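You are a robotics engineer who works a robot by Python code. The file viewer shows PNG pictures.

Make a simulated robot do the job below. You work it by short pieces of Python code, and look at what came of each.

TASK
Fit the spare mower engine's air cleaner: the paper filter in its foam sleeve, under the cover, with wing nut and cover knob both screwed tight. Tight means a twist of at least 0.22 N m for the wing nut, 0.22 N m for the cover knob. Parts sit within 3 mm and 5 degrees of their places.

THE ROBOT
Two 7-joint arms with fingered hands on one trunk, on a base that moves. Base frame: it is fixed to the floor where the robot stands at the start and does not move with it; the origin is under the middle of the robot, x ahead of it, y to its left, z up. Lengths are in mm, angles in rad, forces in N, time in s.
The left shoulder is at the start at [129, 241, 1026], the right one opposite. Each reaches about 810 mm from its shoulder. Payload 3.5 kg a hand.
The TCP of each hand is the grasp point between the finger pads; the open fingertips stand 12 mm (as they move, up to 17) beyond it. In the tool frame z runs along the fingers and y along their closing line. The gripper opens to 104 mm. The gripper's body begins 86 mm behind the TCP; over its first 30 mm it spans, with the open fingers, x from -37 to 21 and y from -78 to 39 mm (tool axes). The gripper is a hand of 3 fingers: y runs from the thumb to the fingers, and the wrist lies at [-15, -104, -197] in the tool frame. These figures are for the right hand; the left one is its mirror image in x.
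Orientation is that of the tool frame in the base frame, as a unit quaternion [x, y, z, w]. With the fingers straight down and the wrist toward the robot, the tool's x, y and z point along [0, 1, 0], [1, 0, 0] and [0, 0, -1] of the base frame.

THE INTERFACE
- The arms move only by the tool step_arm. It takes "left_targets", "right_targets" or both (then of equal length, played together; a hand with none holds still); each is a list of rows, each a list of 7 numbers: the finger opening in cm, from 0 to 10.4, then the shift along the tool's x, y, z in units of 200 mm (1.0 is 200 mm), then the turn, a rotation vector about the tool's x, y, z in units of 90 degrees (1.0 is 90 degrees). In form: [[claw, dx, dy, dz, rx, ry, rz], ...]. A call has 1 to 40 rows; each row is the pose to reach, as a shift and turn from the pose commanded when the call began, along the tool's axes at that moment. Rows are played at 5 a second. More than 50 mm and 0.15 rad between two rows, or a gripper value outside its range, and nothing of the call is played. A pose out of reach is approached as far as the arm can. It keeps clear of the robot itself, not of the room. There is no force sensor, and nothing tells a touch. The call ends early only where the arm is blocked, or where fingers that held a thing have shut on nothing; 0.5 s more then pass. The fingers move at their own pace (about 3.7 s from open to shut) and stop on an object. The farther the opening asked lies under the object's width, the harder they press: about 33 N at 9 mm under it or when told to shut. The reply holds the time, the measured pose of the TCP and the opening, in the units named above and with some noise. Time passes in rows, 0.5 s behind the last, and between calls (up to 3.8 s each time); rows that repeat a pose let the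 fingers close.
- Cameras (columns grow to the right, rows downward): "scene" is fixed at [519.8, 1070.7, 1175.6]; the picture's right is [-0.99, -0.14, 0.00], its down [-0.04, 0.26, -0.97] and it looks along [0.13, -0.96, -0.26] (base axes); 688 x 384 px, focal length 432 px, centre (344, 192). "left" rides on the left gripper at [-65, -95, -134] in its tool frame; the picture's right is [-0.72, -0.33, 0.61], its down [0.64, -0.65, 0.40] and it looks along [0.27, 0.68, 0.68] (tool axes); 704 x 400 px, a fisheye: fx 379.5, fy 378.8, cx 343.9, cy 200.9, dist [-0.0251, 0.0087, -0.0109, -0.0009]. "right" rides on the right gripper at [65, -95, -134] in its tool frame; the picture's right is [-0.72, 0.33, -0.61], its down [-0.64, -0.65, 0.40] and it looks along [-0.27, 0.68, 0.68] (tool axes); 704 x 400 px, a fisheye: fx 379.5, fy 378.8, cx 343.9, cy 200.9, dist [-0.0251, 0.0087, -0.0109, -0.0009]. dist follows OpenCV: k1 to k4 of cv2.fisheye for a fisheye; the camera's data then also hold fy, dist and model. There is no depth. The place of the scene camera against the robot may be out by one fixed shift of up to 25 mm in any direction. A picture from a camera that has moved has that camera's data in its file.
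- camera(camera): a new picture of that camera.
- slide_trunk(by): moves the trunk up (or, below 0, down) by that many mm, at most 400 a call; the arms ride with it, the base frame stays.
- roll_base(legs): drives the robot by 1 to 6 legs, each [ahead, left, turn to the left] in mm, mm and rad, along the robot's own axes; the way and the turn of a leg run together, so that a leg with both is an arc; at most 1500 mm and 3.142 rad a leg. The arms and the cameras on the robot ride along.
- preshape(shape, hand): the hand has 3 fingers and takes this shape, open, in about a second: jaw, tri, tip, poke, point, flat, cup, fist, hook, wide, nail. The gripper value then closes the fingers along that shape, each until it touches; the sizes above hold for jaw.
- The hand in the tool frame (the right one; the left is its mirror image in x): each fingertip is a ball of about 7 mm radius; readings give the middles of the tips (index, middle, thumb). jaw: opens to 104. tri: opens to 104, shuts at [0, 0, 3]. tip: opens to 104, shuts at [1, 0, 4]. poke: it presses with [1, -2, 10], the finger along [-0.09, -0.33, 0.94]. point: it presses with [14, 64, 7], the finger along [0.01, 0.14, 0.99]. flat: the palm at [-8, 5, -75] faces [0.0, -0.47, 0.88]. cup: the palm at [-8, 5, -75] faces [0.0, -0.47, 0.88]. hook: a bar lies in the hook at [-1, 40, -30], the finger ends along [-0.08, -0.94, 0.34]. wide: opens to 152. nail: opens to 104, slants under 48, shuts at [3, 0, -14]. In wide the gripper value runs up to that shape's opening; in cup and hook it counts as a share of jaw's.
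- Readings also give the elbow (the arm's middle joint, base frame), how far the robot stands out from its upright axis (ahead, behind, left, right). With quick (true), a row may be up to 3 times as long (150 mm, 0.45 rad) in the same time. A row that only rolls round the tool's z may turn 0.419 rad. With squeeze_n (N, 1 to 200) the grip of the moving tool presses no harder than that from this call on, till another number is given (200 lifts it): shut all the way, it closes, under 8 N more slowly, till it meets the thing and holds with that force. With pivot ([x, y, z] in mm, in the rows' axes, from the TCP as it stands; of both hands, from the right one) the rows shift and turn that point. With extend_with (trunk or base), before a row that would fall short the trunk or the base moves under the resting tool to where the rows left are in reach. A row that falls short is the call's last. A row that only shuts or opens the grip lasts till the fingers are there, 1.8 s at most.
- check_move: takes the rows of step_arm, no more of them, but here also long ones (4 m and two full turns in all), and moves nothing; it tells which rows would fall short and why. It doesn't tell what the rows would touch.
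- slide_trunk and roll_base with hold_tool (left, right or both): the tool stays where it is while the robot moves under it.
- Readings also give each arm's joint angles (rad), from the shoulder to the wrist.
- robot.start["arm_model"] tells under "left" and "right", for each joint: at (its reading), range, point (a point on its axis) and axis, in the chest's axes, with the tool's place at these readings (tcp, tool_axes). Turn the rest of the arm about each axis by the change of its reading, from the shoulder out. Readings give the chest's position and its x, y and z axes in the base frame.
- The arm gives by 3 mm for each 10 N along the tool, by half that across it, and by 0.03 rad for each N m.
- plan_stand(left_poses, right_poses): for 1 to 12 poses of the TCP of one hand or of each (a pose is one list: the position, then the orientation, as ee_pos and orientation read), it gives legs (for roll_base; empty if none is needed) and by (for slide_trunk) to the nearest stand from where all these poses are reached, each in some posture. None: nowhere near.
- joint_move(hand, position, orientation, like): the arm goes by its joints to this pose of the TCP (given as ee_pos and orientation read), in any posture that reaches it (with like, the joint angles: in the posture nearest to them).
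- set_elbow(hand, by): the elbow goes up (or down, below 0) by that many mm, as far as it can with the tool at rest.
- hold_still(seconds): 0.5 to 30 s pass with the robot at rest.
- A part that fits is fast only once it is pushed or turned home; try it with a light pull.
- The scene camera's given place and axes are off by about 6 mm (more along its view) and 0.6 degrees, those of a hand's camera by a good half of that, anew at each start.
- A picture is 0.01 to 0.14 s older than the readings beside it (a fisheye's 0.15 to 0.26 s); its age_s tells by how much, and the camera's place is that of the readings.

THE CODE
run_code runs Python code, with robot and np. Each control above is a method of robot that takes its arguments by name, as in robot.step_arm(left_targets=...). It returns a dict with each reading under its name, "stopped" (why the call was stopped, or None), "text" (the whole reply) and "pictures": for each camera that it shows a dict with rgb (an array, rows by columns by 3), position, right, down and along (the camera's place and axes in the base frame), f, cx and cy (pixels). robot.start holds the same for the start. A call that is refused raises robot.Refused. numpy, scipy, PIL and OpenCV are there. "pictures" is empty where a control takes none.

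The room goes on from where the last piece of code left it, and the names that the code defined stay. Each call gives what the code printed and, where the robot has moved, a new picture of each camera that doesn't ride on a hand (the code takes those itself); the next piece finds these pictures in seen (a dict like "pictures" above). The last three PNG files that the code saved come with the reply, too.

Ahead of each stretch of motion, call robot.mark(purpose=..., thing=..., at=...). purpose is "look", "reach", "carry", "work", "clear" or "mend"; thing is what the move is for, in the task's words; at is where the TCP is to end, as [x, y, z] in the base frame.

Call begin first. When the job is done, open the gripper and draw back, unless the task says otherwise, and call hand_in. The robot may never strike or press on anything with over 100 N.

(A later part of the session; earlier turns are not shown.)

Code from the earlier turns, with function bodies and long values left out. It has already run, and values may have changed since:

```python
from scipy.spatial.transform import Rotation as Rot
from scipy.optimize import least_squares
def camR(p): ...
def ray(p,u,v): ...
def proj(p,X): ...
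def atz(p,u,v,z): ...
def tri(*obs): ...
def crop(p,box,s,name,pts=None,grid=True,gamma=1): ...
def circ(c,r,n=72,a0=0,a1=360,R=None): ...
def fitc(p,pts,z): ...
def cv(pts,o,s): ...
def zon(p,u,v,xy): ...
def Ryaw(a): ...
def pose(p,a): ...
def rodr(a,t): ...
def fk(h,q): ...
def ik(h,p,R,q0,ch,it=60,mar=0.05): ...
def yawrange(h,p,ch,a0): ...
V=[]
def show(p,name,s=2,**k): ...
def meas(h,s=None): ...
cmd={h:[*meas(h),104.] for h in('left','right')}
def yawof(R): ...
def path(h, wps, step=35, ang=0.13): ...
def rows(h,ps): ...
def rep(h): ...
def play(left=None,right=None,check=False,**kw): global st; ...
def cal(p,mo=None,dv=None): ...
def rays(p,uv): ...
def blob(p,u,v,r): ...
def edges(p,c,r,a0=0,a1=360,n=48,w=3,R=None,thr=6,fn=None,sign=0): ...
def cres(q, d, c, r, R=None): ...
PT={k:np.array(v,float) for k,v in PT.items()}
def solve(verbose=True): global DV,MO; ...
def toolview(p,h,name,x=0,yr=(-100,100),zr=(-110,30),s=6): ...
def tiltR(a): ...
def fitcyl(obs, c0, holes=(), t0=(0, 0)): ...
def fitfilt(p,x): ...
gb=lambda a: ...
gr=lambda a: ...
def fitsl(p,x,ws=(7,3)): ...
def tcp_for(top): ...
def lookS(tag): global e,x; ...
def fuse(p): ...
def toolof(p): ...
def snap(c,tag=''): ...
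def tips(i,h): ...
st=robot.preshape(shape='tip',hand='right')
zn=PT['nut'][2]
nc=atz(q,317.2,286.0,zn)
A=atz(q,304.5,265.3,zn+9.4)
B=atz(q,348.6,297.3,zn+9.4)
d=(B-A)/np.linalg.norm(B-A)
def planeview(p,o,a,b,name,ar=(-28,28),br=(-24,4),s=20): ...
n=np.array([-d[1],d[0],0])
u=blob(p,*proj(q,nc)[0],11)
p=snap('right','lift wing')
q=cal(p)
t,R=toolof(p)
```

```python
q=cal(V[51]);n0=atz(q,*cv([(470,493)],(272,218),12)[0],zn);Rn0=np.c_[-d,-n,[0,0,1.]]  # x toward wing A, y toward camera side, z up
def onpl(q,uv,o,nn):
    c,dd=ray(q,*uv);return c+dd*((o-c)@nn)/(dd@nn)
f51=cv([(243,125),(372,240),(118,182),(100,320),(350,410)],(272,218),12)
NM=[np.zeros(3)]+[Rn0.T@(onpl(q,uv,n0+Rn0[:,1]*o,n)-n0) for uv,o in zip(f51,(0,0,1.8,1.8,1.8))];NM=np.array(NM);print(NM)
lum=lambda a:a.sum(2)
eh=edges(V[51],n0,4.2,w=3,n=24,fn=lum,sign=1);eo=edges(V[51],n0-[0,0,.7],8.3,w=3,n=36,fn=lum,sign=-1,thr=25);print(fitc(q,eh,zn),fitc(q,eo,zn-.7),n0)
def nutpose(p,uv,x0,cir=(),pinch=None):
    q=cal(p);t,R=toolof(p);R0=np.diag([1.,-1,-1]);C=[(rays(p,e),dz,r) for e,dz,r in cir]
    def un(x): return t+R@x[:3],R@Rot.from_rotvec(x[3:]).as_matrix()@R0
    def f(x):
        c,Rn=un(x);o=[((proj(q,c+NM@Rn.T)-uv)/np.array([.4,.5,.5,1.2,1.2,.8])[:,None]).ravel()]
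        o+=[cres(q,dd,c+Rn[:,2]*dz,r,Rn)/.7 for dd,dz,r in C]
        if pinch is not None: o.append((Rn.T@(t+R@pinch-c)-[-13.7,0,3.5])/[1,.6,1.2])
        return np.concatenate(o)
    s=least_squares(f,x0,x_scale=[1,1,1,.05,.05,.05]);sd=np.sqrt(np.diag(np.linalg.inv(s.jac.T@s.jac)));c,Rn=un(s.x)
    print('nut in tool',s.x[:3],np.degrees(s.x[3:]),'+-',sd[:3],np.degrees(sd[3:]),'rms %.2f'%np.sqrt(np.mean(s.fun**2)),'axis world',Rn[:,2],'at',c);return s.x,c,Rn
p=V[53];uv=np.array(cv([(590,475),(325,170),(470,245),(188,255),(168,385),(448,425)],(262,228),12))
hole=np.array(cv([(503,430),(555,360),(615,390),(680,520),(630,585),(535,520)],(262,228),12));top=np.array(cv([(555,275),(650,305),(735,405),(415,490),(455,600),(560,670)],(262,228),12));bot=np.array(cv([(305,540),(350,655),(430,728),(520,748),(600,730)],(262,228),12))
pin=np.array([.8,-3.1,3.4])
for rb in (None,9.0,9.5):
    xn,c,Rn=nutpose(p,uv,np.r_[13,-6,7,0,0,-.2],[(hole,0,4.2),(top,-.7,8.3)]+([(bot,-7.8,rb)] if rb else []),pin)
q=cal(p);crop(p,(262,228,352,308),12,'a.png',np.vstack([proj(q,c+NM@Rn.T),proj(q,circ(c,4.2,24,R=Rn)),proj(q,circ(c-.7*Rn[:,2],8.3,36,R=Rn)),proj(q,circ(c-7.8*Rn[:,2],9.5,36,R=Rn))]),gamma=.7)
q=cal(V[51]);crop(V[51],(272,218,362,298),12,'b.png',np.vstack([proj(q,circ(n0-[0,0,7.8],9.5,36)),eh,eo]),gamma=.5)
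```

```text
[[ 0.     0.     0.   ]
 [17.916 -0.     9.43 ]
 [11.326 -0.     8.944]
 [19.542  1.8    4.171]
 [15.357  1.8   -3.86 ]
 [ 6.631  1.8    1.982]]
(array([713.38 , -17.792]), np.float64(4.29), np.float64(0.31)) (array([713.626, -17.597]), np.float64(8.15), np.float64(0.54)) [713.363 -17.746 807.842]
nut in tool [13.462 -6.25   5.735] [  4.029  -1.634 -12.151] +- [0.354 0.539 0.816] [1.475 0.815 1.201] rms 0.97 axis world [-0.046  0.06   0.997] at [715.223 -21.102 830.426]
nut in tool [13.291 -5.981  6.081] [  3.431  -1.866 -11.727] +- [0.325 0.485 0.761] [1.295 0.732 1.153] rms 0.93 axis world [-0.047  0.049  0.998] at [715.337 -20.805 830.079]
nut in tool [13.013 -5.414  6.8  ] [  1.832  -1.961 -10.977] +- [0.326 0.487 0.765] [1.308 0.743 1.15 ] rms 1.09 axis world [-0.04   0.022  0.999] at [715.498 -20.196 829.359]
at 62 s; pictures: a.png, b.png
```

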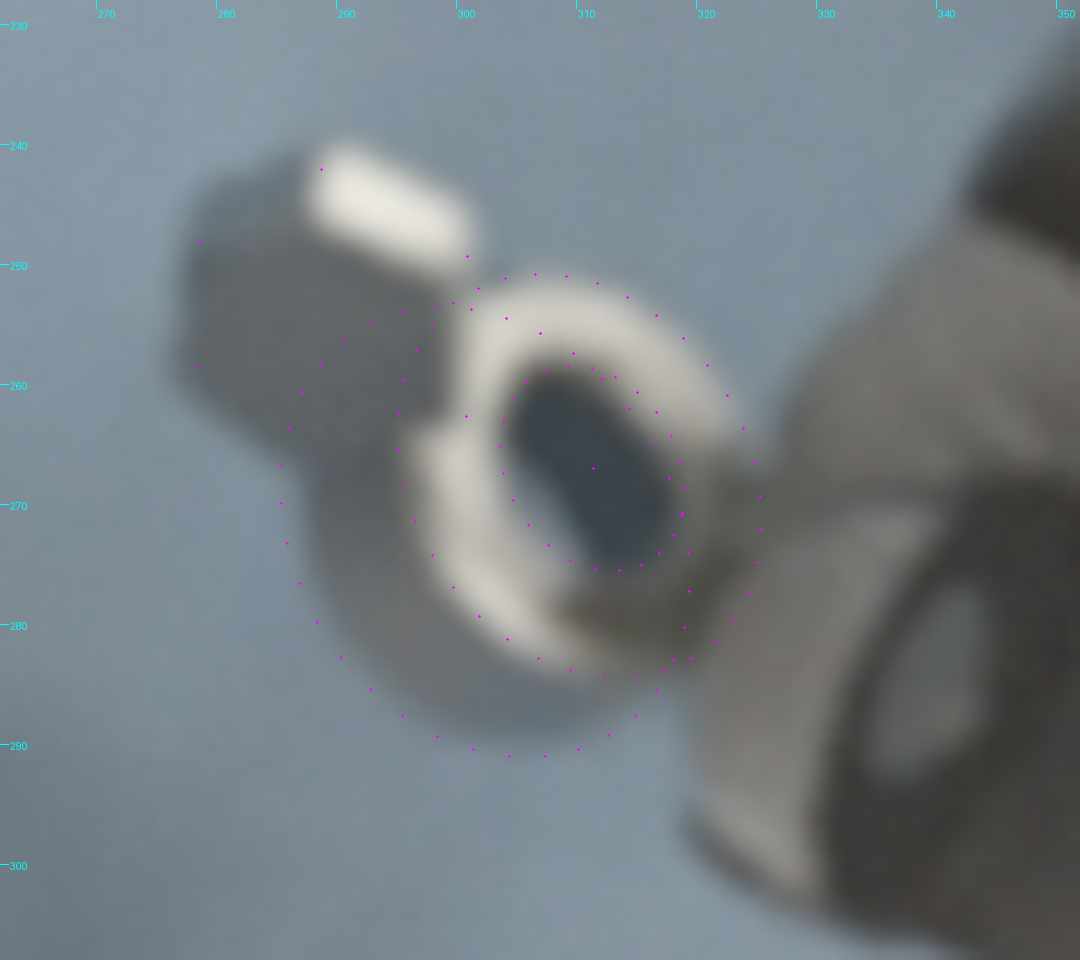

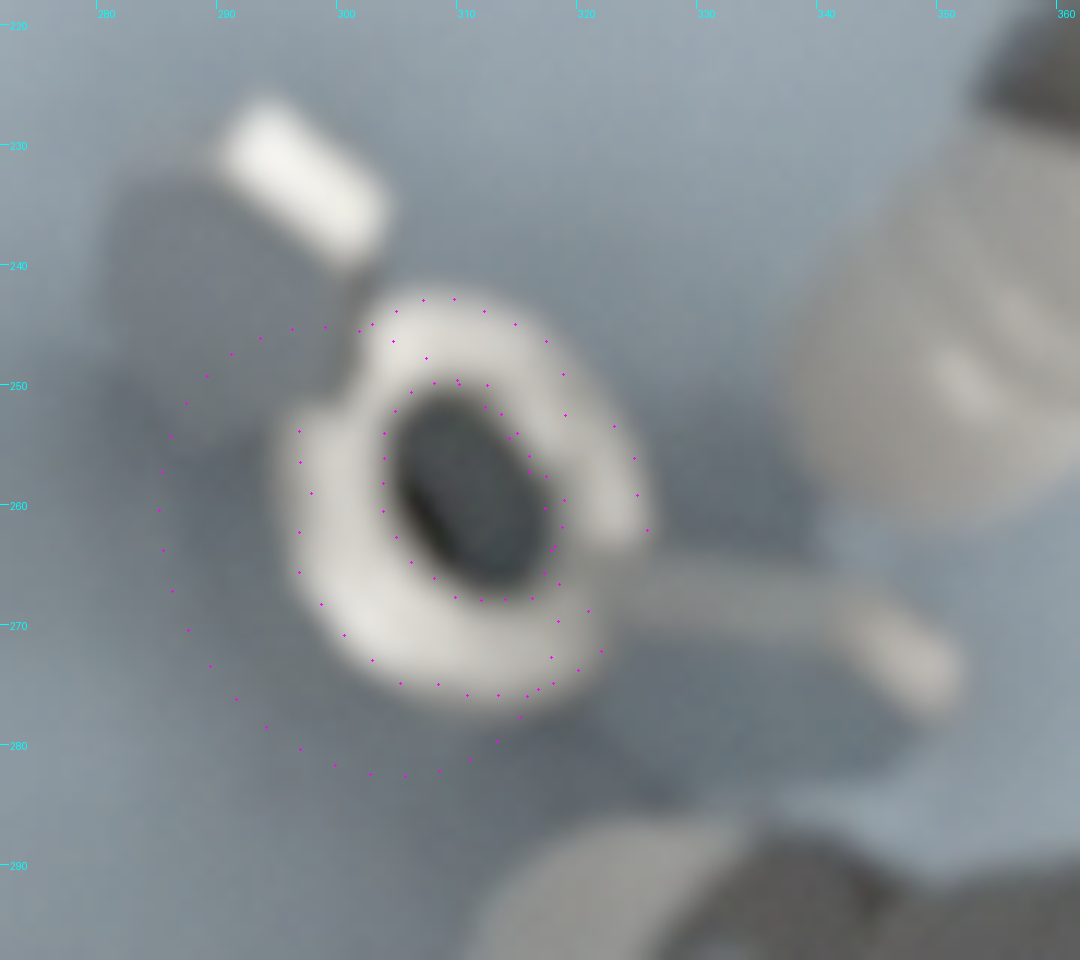

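```python
xn=np.r_[13.35,-6.1,5.95,np.radians([3.6,-1.8,-11.8])]
def level(yaw,ax):
    # tool rotation near Ryaw(yaw) that puts tool-frame down-axis ax straight down
    ax=ax/np.linalg.norm(ax);v=np.cross(ax,[0,0,1.]);s=np.linalg.norm(v)
    return Ryaw(yaw)@Rot.from_rotvec(v/(s+1e-12)*np.arcsin(s)).as_matrix()
stud=PT['studtop'][:2].copy();print(PT['studtop'],PT['studbase'])
def nutat(top,yaw):
    R=level(yaw,Rot.from_rotvec(xn[3:]).apply([0,0,1.]));return np.array(top,float)-R@xn[:3],R,None
ps=path('right',[nutat([712,0,930],125),nutat([708,70,1015],160),nutat([707,140,1030],185),nutat([*stud,1028],200),(*nutat([*stud,1014.5],200),7)])
r=play(right=ps,check=True)
if 'every row is in reach' in r['text']:
    play(right=ps);p=snap('right','nut over stud');q=cal(p);t,R=toolof(p);print(t+R@xn[:3])
    crop(p,(240,228,352,318),10,'a.png',np.vstack([uv,proj(q,[PT['studtop'],[*stud,958.8]])]),gamma=.8);crop(snap('scene'),(280,125,350,195),12,'b.png');show(p,'c.png')
```

```text
[707.206 189.845 999.265] [707.298 189.798 912.501]
18 rows: every row is in reach
right fingertips at the last pose, as now bent (base frame): [[694.0, 198.0, 1017.0], [698.0, 214.0, 1079.0], [705.0, 205.0, 1018.0]]
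right t 67.1 pos [ 695.3  199.7 1019.4] yaw -160.0 err [-1.859 -0.93  -0.894] rot err deg [ 0.089 -0.277  0.05 ] w 0.9 stopped None
   tips [[1.9, 3.0, 4.6], [-8.9, -2.2, -59.1], [0.5, -10.0, 2.8]] q [1.703, -0.349, -2.096, 0.527, 2.358, -1.99, -2.637] elbow [589.0, 75.8, 1258.0] chest [292.8, 191.5, 1262.3]
["right joints allow a turn about the tool's z of: [2.269, -0.349]"]
V 55 right nut over stud
[ 705.544  189.538 1014.07 ]
V 56 scene
at 67 s; pictures: scene, a.png, b.png, c.png
```

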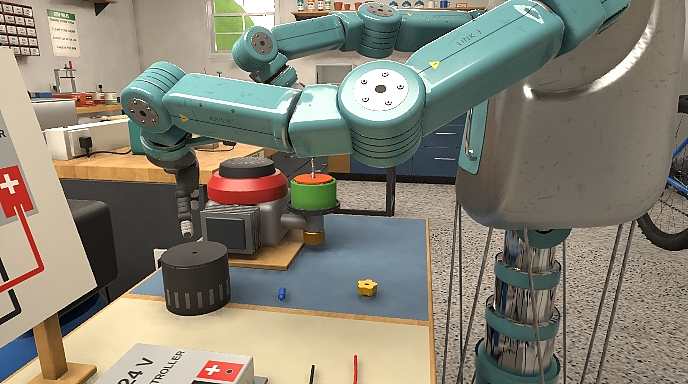

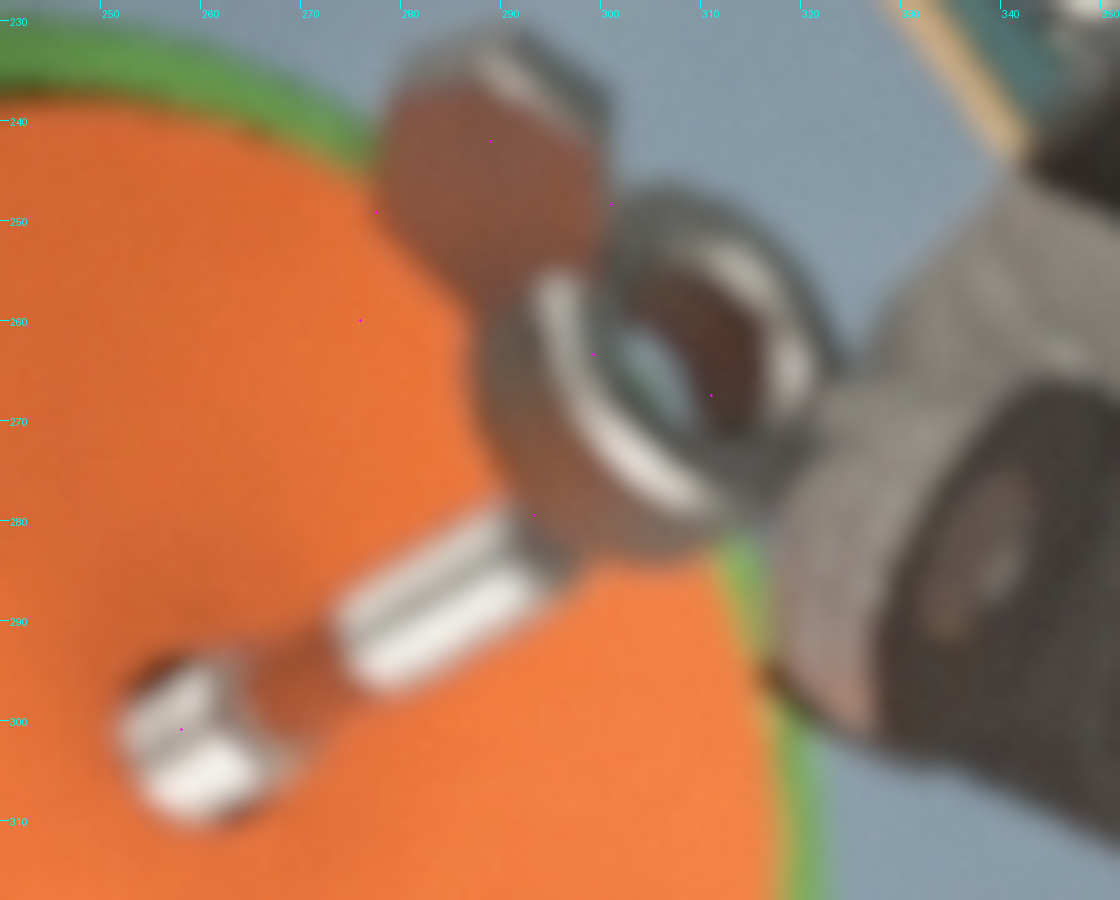

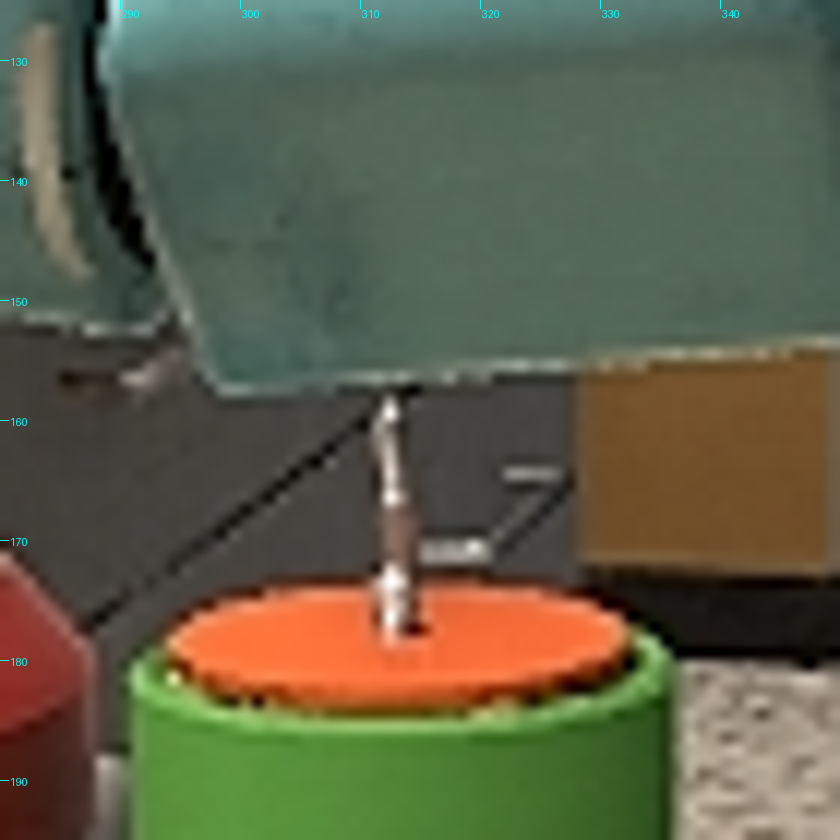

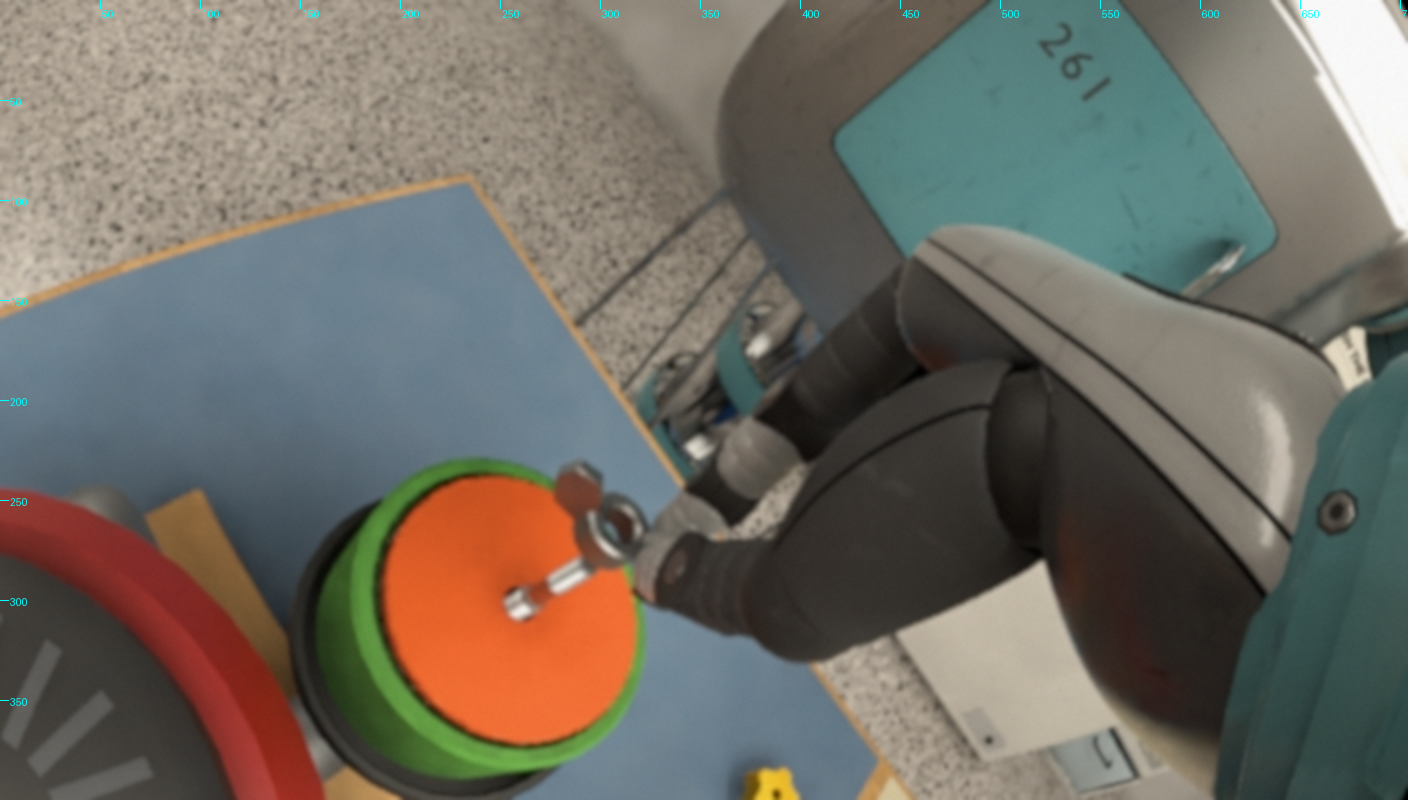

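```python
ims=[robot.camera(camera='right')['pictures']['right']['rgb'].astype(float) for _ in range(4)];p=V[55];print([np.abs(i[220:300,270:340]/i[220:300,270:340].mean()-p['rgb'][220:300,270:340]/p['rgb'][220:300,270:340].mean()).mean() for i in ims])
o=(240,228);uv=np.array(cv([(697,347),(497,45),(600,125),(380,130),(378,220),(583,283)],o,10))
hole=np.array(cv([(620,290),(670,260),(740,295),(768,380),(730,440),(650,395)],o,10));top=np.array(cv([(665,180),(760,230),(825,345),(545,300),(585,420),(680,510)],o,10));bot=np.array(cv([(470,380),(495,475),(570,545),(660,572)],o,10))
xn,c,Rn=nutpose(p,uv,xn,[(hole,0,4.2),(top,-.7,8.3),(bot,-7.8,9.)],np.array([1.2,-3.3,3.7]))
q=cal(p);ef=edges(p,np.r_[stud,958.8],39.8,n=60,w=4,fn=lambda a:a[...,0],sign=-1,thr=25);print('filter',fitc(q,ef[np.linalg.norm(ef-[305,260],axis=1)>45],958.8))
for nm,u,z in(('thread foot',(259.3,302),958.8),('thread2 foot',(278.2,291),983)): print(nm,atz(q,*u,z))
crop(p,(240,228,352,318),10,'a.png',np.vstack([proj(q,c+NM@Rn.T),proj(q,circ(c,4.2,24,R=Rn)),proj(q,circ(c-7.8*Rn[:,2],9,36,R=Rn)),proj(q,circ([*stud,958.8],4.,24)),proj(q,circ([*stud,968],4.,24)),proj(q,circ([*stud,983],3.,24)),proj(q,circ([*stud,999],3.,24))]),gamma=.8)
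```

```text
[np.float64(0.00798084219917177), np.float64(0.00796697015985899), np.float64(0.00804458879980898), np.float64(0.007898886851062284)]
nut in tool [14.401 -3.308  7.621] [ 3.319 -2.645 -2.847] +- [0.319 0.505 0.785] [1.434 0.859 1.312] rms 1.17 axis world [ 0.    -0.009  1.   ] at [ 703.218  187.512 1012.593]
filter (array([707.317, 190.979]), np.float64(40.25), np.float64(0.21))
thread foot [707.044 190.701 958.8  ]
thread2 foot [707.766 190.742 983.   ]
at 67 s; pictures: a.png
```

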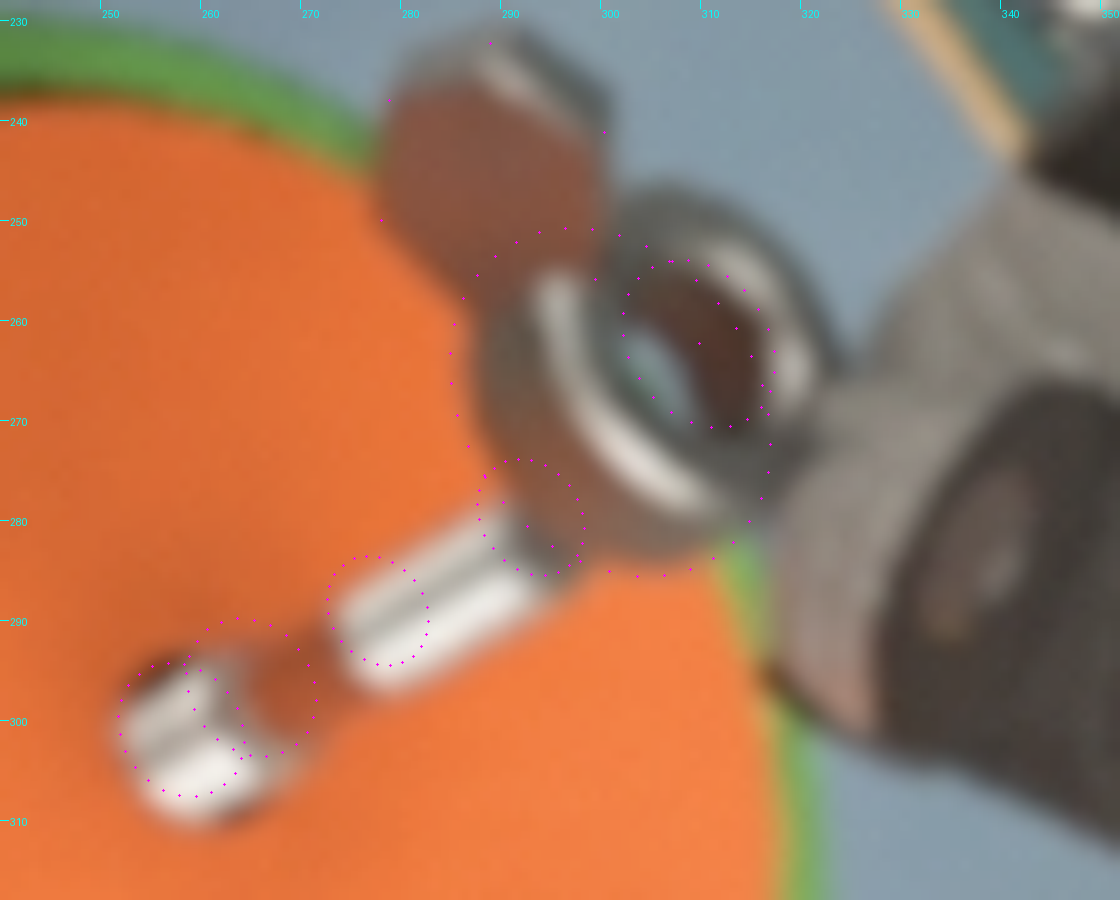

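```python
uv55=uv.copy()
def lookN(tag,name='a.png'):
    p=snap('right',tag);q=cal(p);t,R=toolof(p);c=t+R@xn[:3];u=proj(q,c)[0]
    ef=edges(p,np.r_[stud,958.8],40,n=90,w=6,fn=lambda a:a[...,0]-a[...,1],sign=-1,thr=12);ef=ef[np.linalg.norm(ef-u,axis=1)>45]
    dd=rays(p,ef);s=least_squares(lambda x:cres(q,dd,x,40.1),np.r_[stud,958.8],loss='soft_l1',f_scale=.3)
    print('nut(if unmoved)',c,'filter',s.x,len(ef),'nut-filter',c-s.x)
    crop(p,(250,215,370,320),9,name,np.vstack([uv55,proj(q,circ(c,4.2,24))]),gamma=.8);return p
play(right=path('right',[(cmd['right'][0]+[4.1,3.1,-2.5],None,None,3)]))
p=lookN('nut centred')
```

```text
right t 68.2 pos [ 699.7  201.9 1017.3] yaw -160.3 err [-1.559 -1.83  -0.494] rot err deg [ 0.151 -0.191 -0.207] w 0.9 stopped None
   tips [[1.9, 3.0, 4.6], [-8.9, -2.2, -59.1], [0.5, -10.0, 2.8]] q [1.67, -0.398, -2.115, 0.412, 2.344, -2.026, -2.686] elbow [582.4, 91.0, 1252.1] chest [292.9, 191.5, 1262.3]
["right joints allow a turn about the tool's z of: [2.269, 0.0]"]
V 57 right nut centred
nut(if unmoved) [ 707.883  190.317 1010.307] filter [710.353 191.136 961.527] 70 nut-filter [-2.47  -0.819 48.78 ]
at 68 s; pictures: scene, a.png
```

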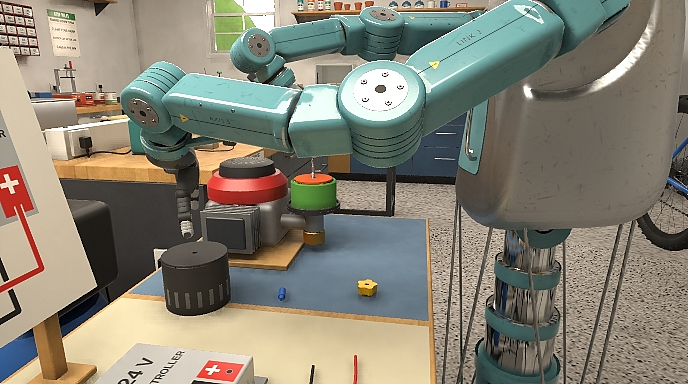

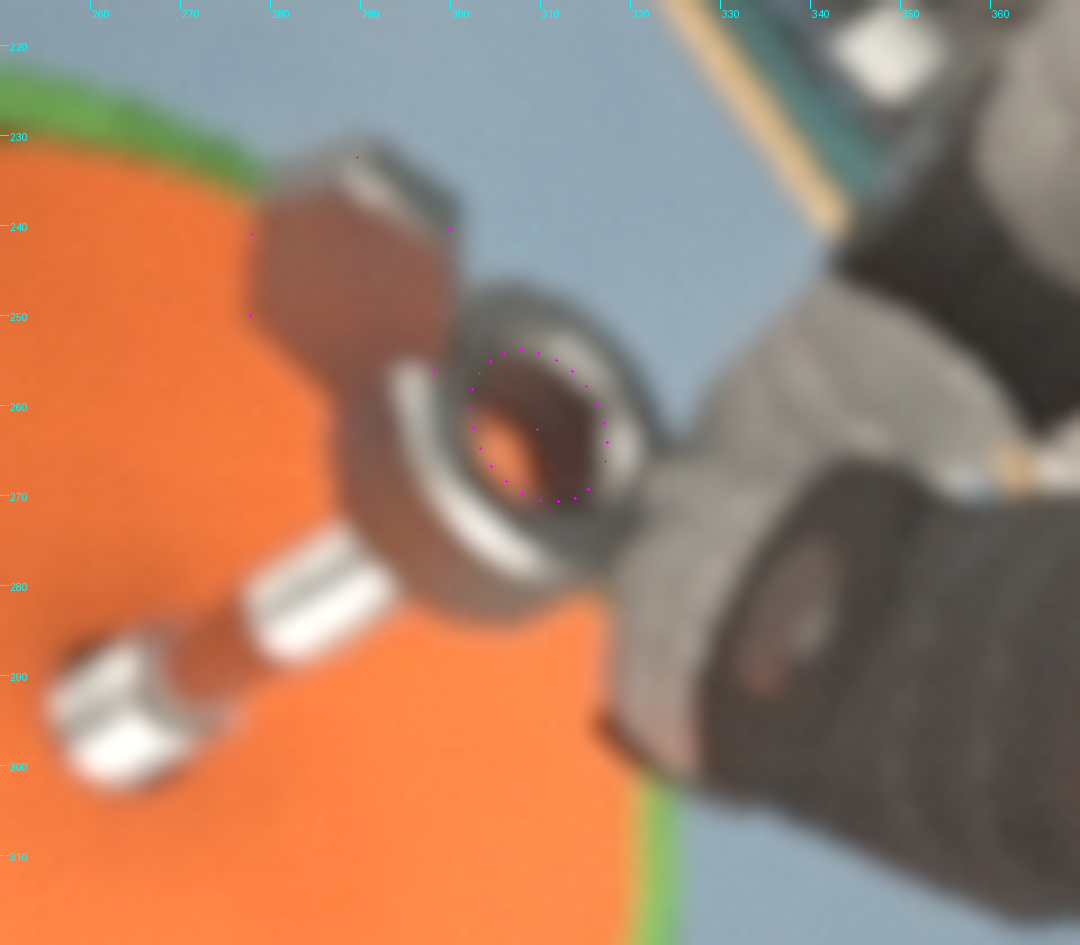

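```python
q=cal(p);print(atz(q,282.3,282.5,983),atz(q,263,294.5,958.8))
cn=cmd['right'][0]+cmd['right'][1]@xn[:3];print(cn)
ax=cn[:2]+[.5,.5]
play(right=path('right',[nutat([*ax,1010],190),(*nutat([*ax,995],190),2.5)]))
p=lookN('nut on tip');crop(snap('scene'),(280,125,350,195),12,'b.png')
```

```text
[708.612 191.324 983.   ] [707.966 191.38  958.8  ]
[ 708.974  190.915 1010.538]
right t 69.7 pos [ 701.1  204.1 1012.4] yaw -170.0 err [-2.967 -1.341 10.297] rot err deg [ 0.267 -0.223  0.066] w 0.9 stopped None
   tips [[1.9, 3.0, 4.6], [-8.9, -2.2, -59.1], [0.5, -10.0, 2.8]] q [1.625, -0.419, -2.128, 0.284, 2.398, -2.03, -2.588] elbow [577.8, 98.2, 1236.3] chest [292.9, 191.4, 1262.3]
['right hand out of reach, approached as far as the arm can: row 5 (row 5: joint 2, 6 at its end (1 is at the shoulder); short by 4.0 mm and 0.0 rad)', "right joints allow a turn about the tool's z of: [2.094, 0.0]"]
V 58 right nut on tip
nut(if unmoved) [ 706.896  190.997 1005.18 ] filter [709.235 189.514 962.017] 69 nut-filter [-2.339  1.483 43.163]
V 59 scene
at 70 s; pictures: scene, a.png, b.png
```

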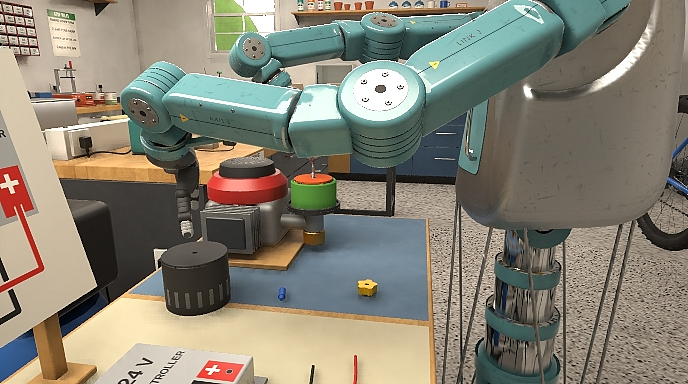

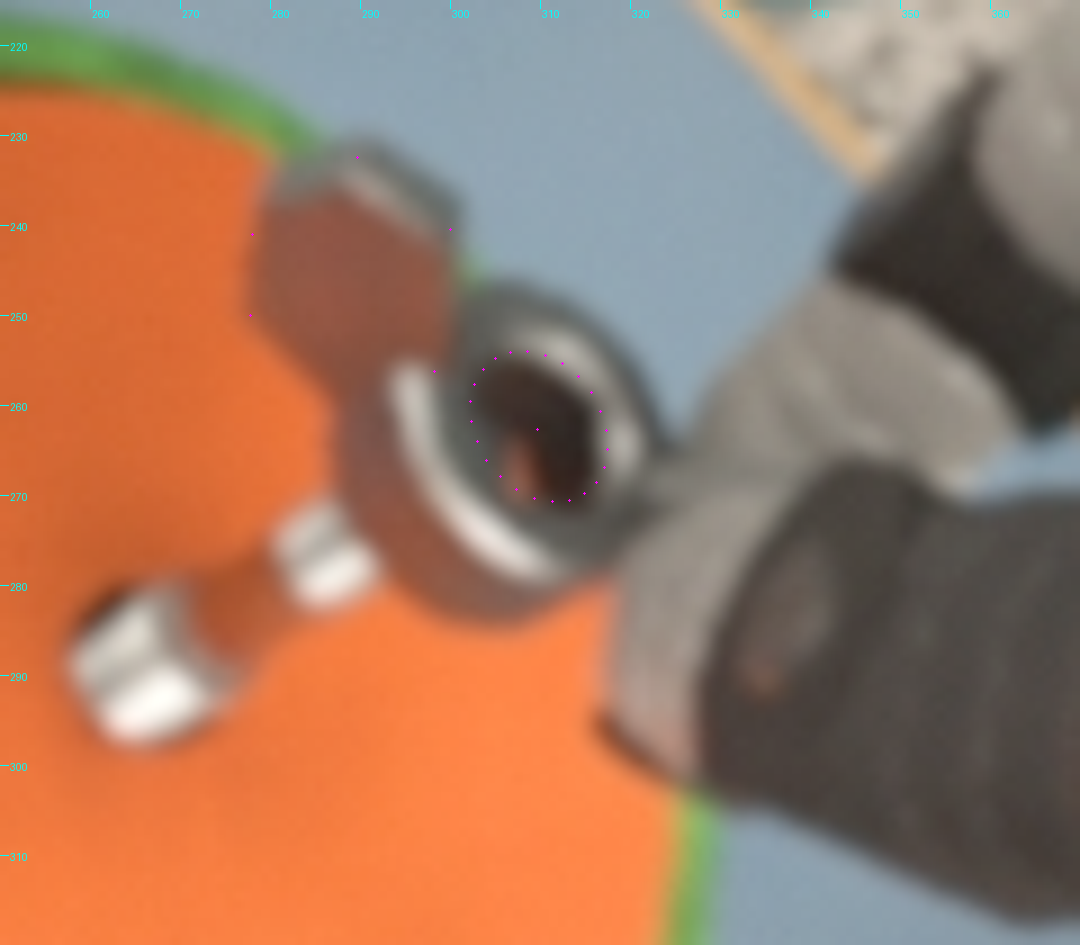

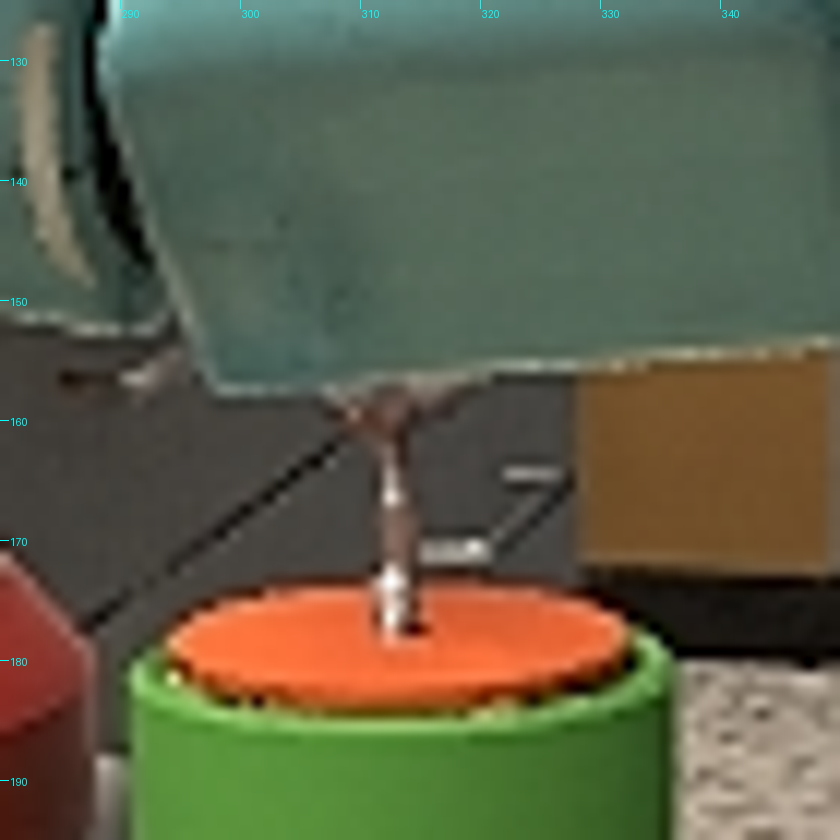

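```python
def cmdpos(h):
    R=cmd[h][1];T=np.array(st[h+'_fingertips']);o=[]
    for k in range(8):
        d=np.ones(3)*k/8;r=robot.check_move(**{h+'_targets':[[cmd[h][2]/10,*map(float,R.T@d/200),0,0,0]]})
        o.append((np.array(r[h+' fingertips at the last pose, as now bent (base frame)'])-T@R.T).mean(0)-d)
    return np.mean(o,0)
for h in('left','right'): print(h,cmdpos(h),cmd[h][0],meas(h)[0],toolof(V[58])[0] if h=='right' else '')
q=cal(V[58]);print(atz(q,285.4,276.8,983),atz(q,265,290,958.8))
```

```text
left [855.441 437.169 943.929] [855. 438. 945.] [857.8 439.1 941.3] 
right [ 700.98   204.177 1012.945] [ 704.067  205.441 1002.103] [ 701.1  204.1 1012.4] [ 701.445  204.987 1012.32 ]
[707.337 190.169 983.   ] [707.119 190.145 958.8  ]
at 70 s; pictures: scene
```

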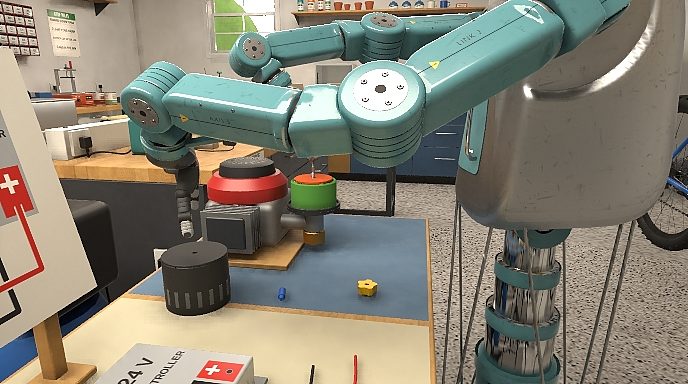

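```python
cmd['right']=[cmdpos('right'),toolof(V[58])[1],0.]
cn=cmd['right'][0]+cmd['right'][1]@xn[:3];ax=cn[:2]+[.4,-.8];print(cn,ax)
def helix(y0,y1,z0,z1,n,ax):
    return [(*nutat([*ax,z0+(z1-z0)*i/n],y0+(y1-y0)*i/n)[:2],cmd['right'][2]) for i in range(1,n+1)]
for y in (170,160,150):
    play(right=helix(190,178,1005.7,1004,2,ax)+helix(178,y,1004,975,8,ax),check=True)
play(right=helix(190,178,1005.7,1004,2,ax)+helix(178,150,1004,975,8,ax)+helix(150,-90,975,972,24,ax),check=True);
```

```text
[ 706.431  190.187 1005.806] [706.831 189.387]
10 rows: every row is in reach
right fingertips at the last pose, as now bent (base frame): [[703.0, 203.0, 978.0], [714.0, 215.0, 1040.0], [716.0, 202.0, 979.0]]
10 rows: every row is in reach
right fingertips at the last pose, as now bent (base frame): [[706.0, 203.0, 978.0], [719.0, 214.0, 1040.0], [718.0, 200.0, 979.0]]
10 rows: every row is in reach
right fingertips at the last pose, as now bent (base frame): [[708.0, 203.0, 978.0], [723.0, 211.0, 1040.0], [719.0, 198.0, 979.0]]
34 rows: every row is in reach
right fingertips at the last pose, as now bent (base frame): [[695.0, 183.0, 975.0], [681.0, 192.0, 1037.0], [694.0, 196.0, 976.0]]
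at 70 s; pictures: scene
```

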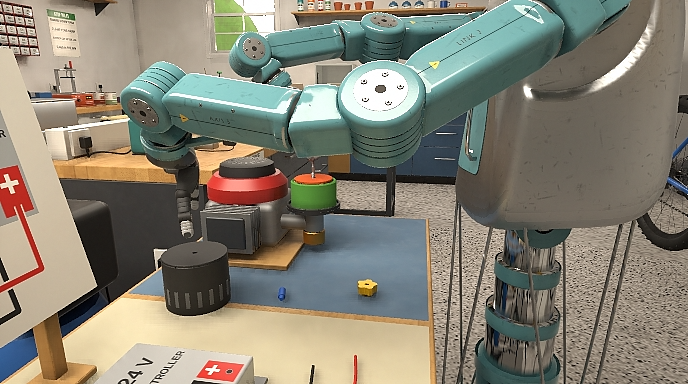

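```python
play(right=helix(190,178,1005.7,1004,2,ax)+helix(178,165,1004,983,7,ax))
def lookN(tag,name='a.png',box=(250,205,380,320),s=8):
    p=snap('right',tag);q=cal(p);t,R=toolof(p);c=t+R@xn[:3];u=proj(q,c)[0]
    ef=edges(p,np.r_[stud,958.8],40,n=120,w=7,fn=lambda a:a[...,0]-a[...,1],sign=-1,thr=12);ef=ef[np.linalg.norm(ef-u,axis=1)>45]
    uc=proj(q,np.r_[stud,958.8])[0];oo=(ef+8*(ef-uc)/np.linalg.norm(ef-uc,axis=1)[:,None]).astype(int).clip(0,[703,399]);col=p['rgb'][oo[:,1],oo[:,0]].astype(float)
    ef=ef[col[:,1]>1.25*col[:,0]]
    dd=rays(p,ef);so=least_squares(lambda x:cres(q,dd,x,40.6),np.r_[stud,958.8],loss='soft_l1',f_scale=.3)
    print('nut(if unmoved)',c,'filter',so.x,len(ef),'nut-filter',c-so.x,'fixed z',fitc(q,ef,958.8))
    crop(p,box,s,name,np.vstack([uv55,proj(q,circ(c,4.2,24))]),gamma=.8);return p
p=lookN('nut down');crop(snap('scene'),(280,140,350,195),12,'b.png')
```

```text
right t 72.0 pos [709.6 204.4 989.4] yaw 164.7 err [ 1.742  0.016 -0.703] rot err deg [ 0.001 -0.019 -0.205] w 0.9 stopped None
   tips [[1.9, 3.0, 4.6], [-8.9, -2.2, -59.1], [0.5, -10.0, 2.8]] q [1.564, -0.197, -1.792, 0.522, 2.265, -1.815, -2.121] elbow [599.9, 36.6, 1226.9] chest [293.0, 191.2, 1262.0]
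["right joints allow a turn about the tool's z of: [1.745, 0.0]"]
V 60 right nut down
nut(if unmoved) [708.334 189.412 982.358] filter [707.442 188.862 957.179] 77 nut-filter [ 0.892  0.55  25.179] fixed z (array([708.341, 188.139]), np.float64(40.21), np.float64(0.23))
V 61 scene
at 72 s; pictures: scene, a.png, b.png
```

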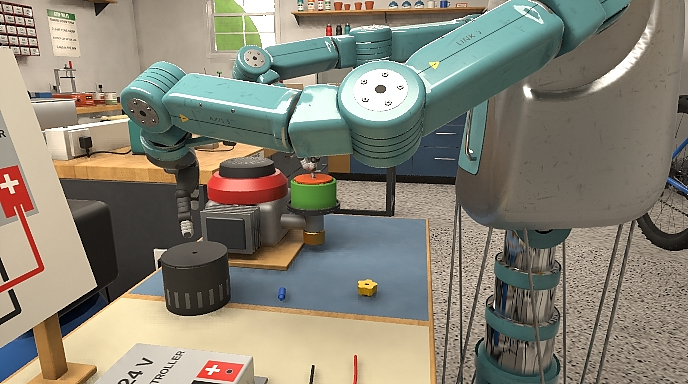

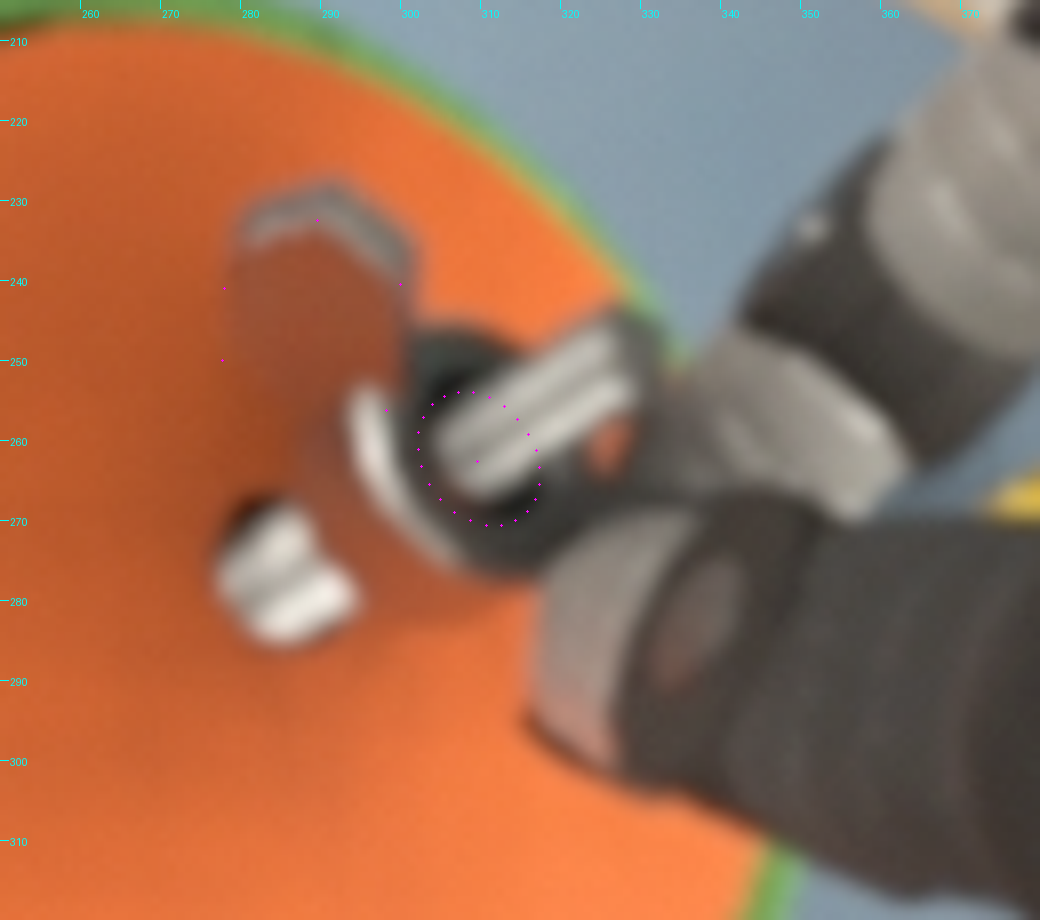

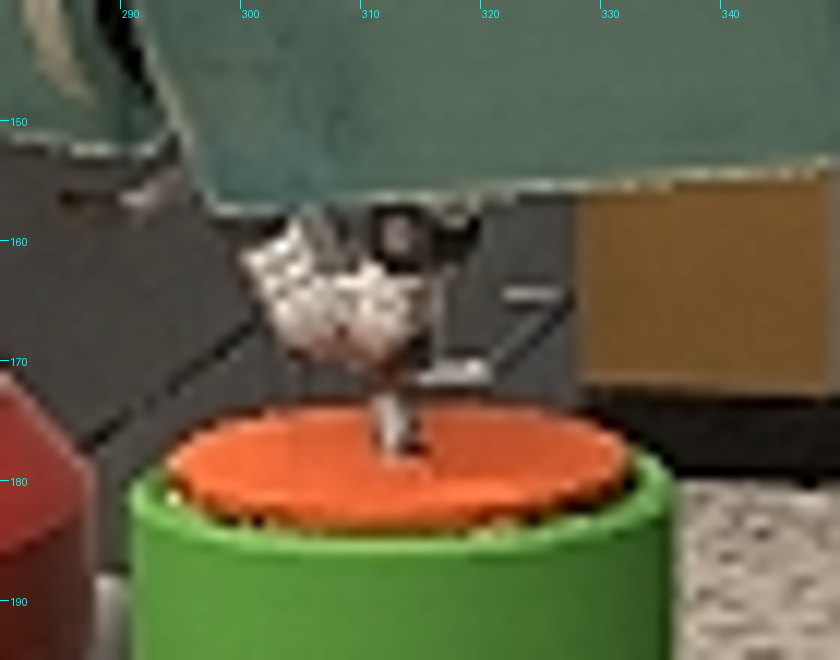

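```python
q=cal(p);print(atz(q,284.5,276.7,958.8),atz(q,310,261.5,983),atz(q,328,250,999.3),atz(q,310,260.6,982.4))
xn[1]+=.8;ax=(cmd['right'][0]+cmd['right'][1]@xn[:3])[:2]+[.3,-.6];print(ax)
play(right=helix(165,163,983,974.5,3,ax))
p=lookN('nut on thread');crop(snap('scene'),(280,140,350,195),12,'b.png')
```

```text
[707.761 188.535 958.8  ] [708.313 189.016 983.   ] [709.622 188.174 999.3  ] [707.469 189.26  982.4  ]
[706.36  188.995]
right t 73.0 pos [709.5 204.5 981. ] yaw 162.6 err [ 0.827  0.788 -0.557] rot err deg [ 0.02   0.019 -0.339] w 0.9 stopped None
   tips [[1.9, 3.0, 4.6], [-8.9, -2.2, -59.1], [0.5, -10.0, 2.8]] q [1.548, -0.18, -1.791, 0.541, 2.262, -1.784, -2.096] elbow [601.7, 35.1, 1220.7] chest [293.1, 191.6, 1262.0]
["right joints allow a turn about the tool's z of: [1.571, -0.175]"]
V 62 right nut on thread
nut(if unmoved) [707.899 190.02  973.861] filter [708.45  189.451 957.378] 75 nut-filter [-0.55   0.569 16.484] fixed z (array([709.276, 188.721]), np.float64(40.25), np.float64(0.25))
V 63 scene
at 73 s; pictures: scene, a.png, b.png
```

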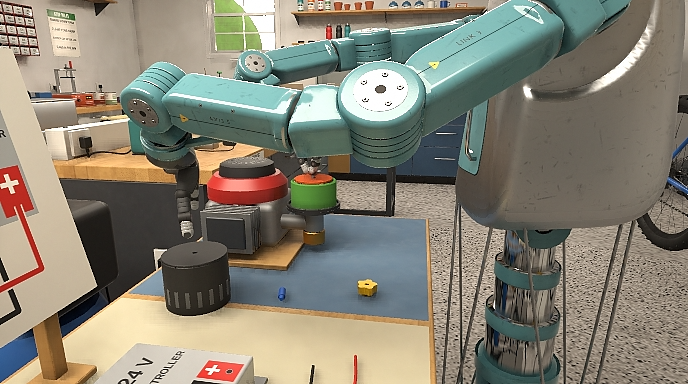

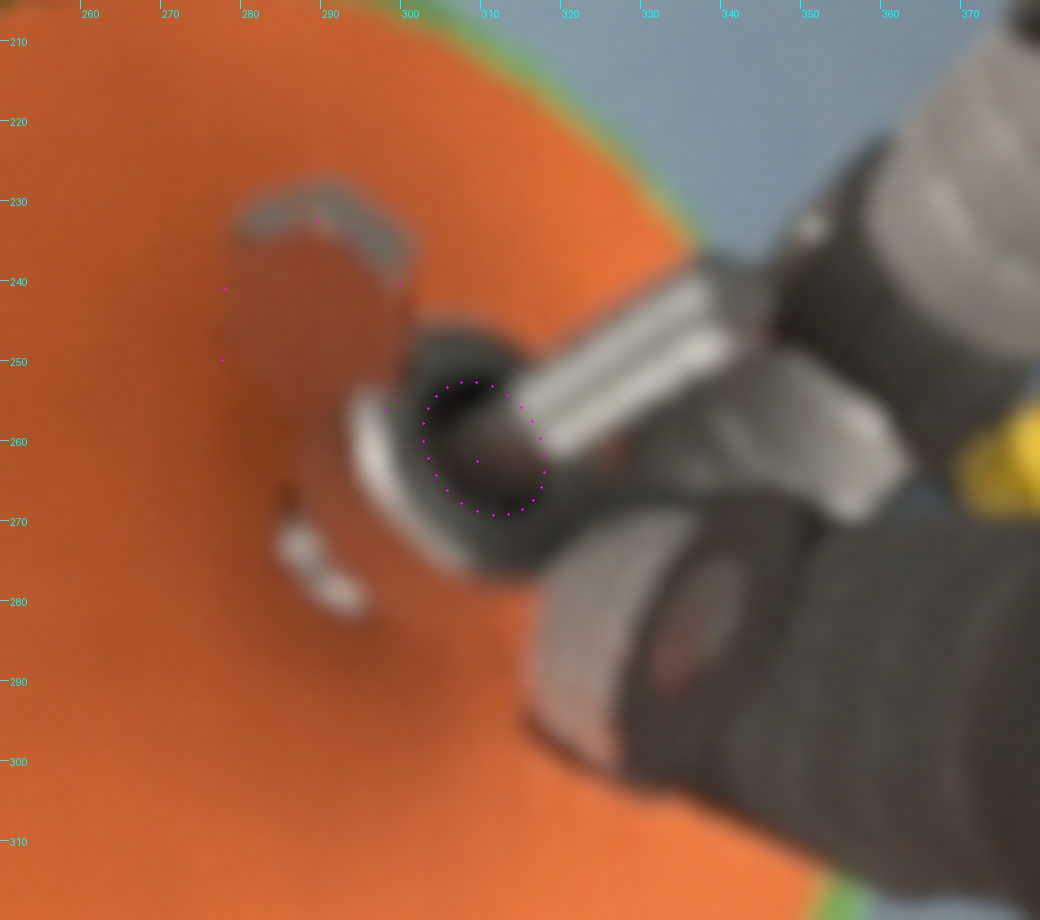

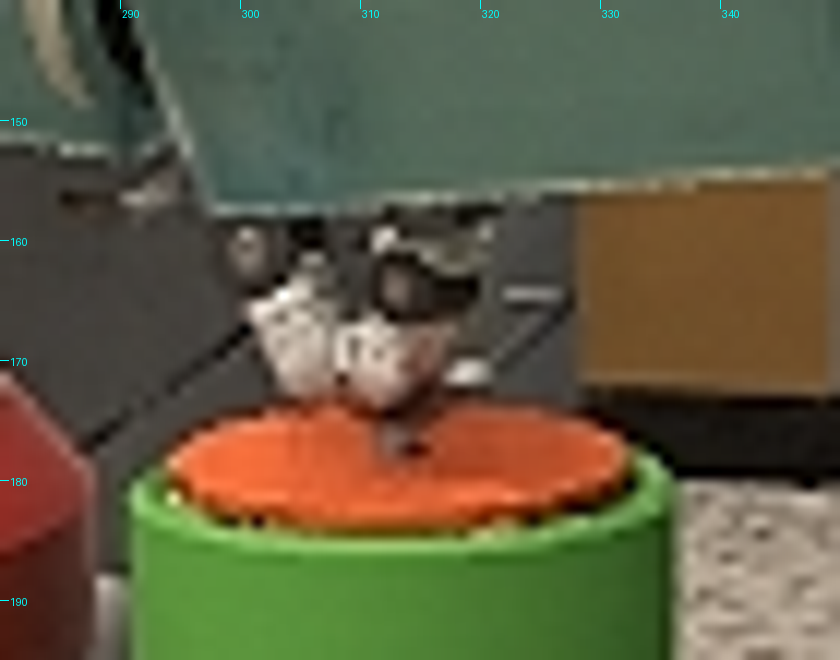

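```python
robot.mark(purpose='work',thing='wing nut',at=list(map(float,nutat([*ax,970],125)[0])))
play(right=helix(163,150,974.5,970.5,3,ax)+helix(150,125,970.5,970,3,ax))
p=lookN('nut turn1');crop(snap('scene'),(280,140,350,195),12,'b.png')
```

```text
right t 74.8 pos [717.9 200.3 979.3] yaw 124.9 err [0.657 1.132 2.243] rot err deg [ 0.051 -0.129 -0.056] w 1.9 stopped None
   tips [[2.6, 3.8, 4.1], [-8.9, -2.2, -59.1], [0.5, -10.0, 2.8]] q [1.51, 0.195, -1.641, 1.087, 2.197, -1.299, -1.417] elbow [612.1, -80.0, 1212.8] chest [292.7, 193.1, 1263.0]
["right joints allow a turn about the tool's z of: [0.873, -0.698]"]
V 64 right nut turn1
nut(if unmoved) [706.64  189.968 971.845] filter [706.843 188.201 958.321] 76 nut-filter [-0.203  1.766 13.524] fixed z (array([706.921, 187.827]), np.float64(40.5), np.float64(0.31))
V 65 scene
at 75 s; pictures: scene, a.png, b.png
```

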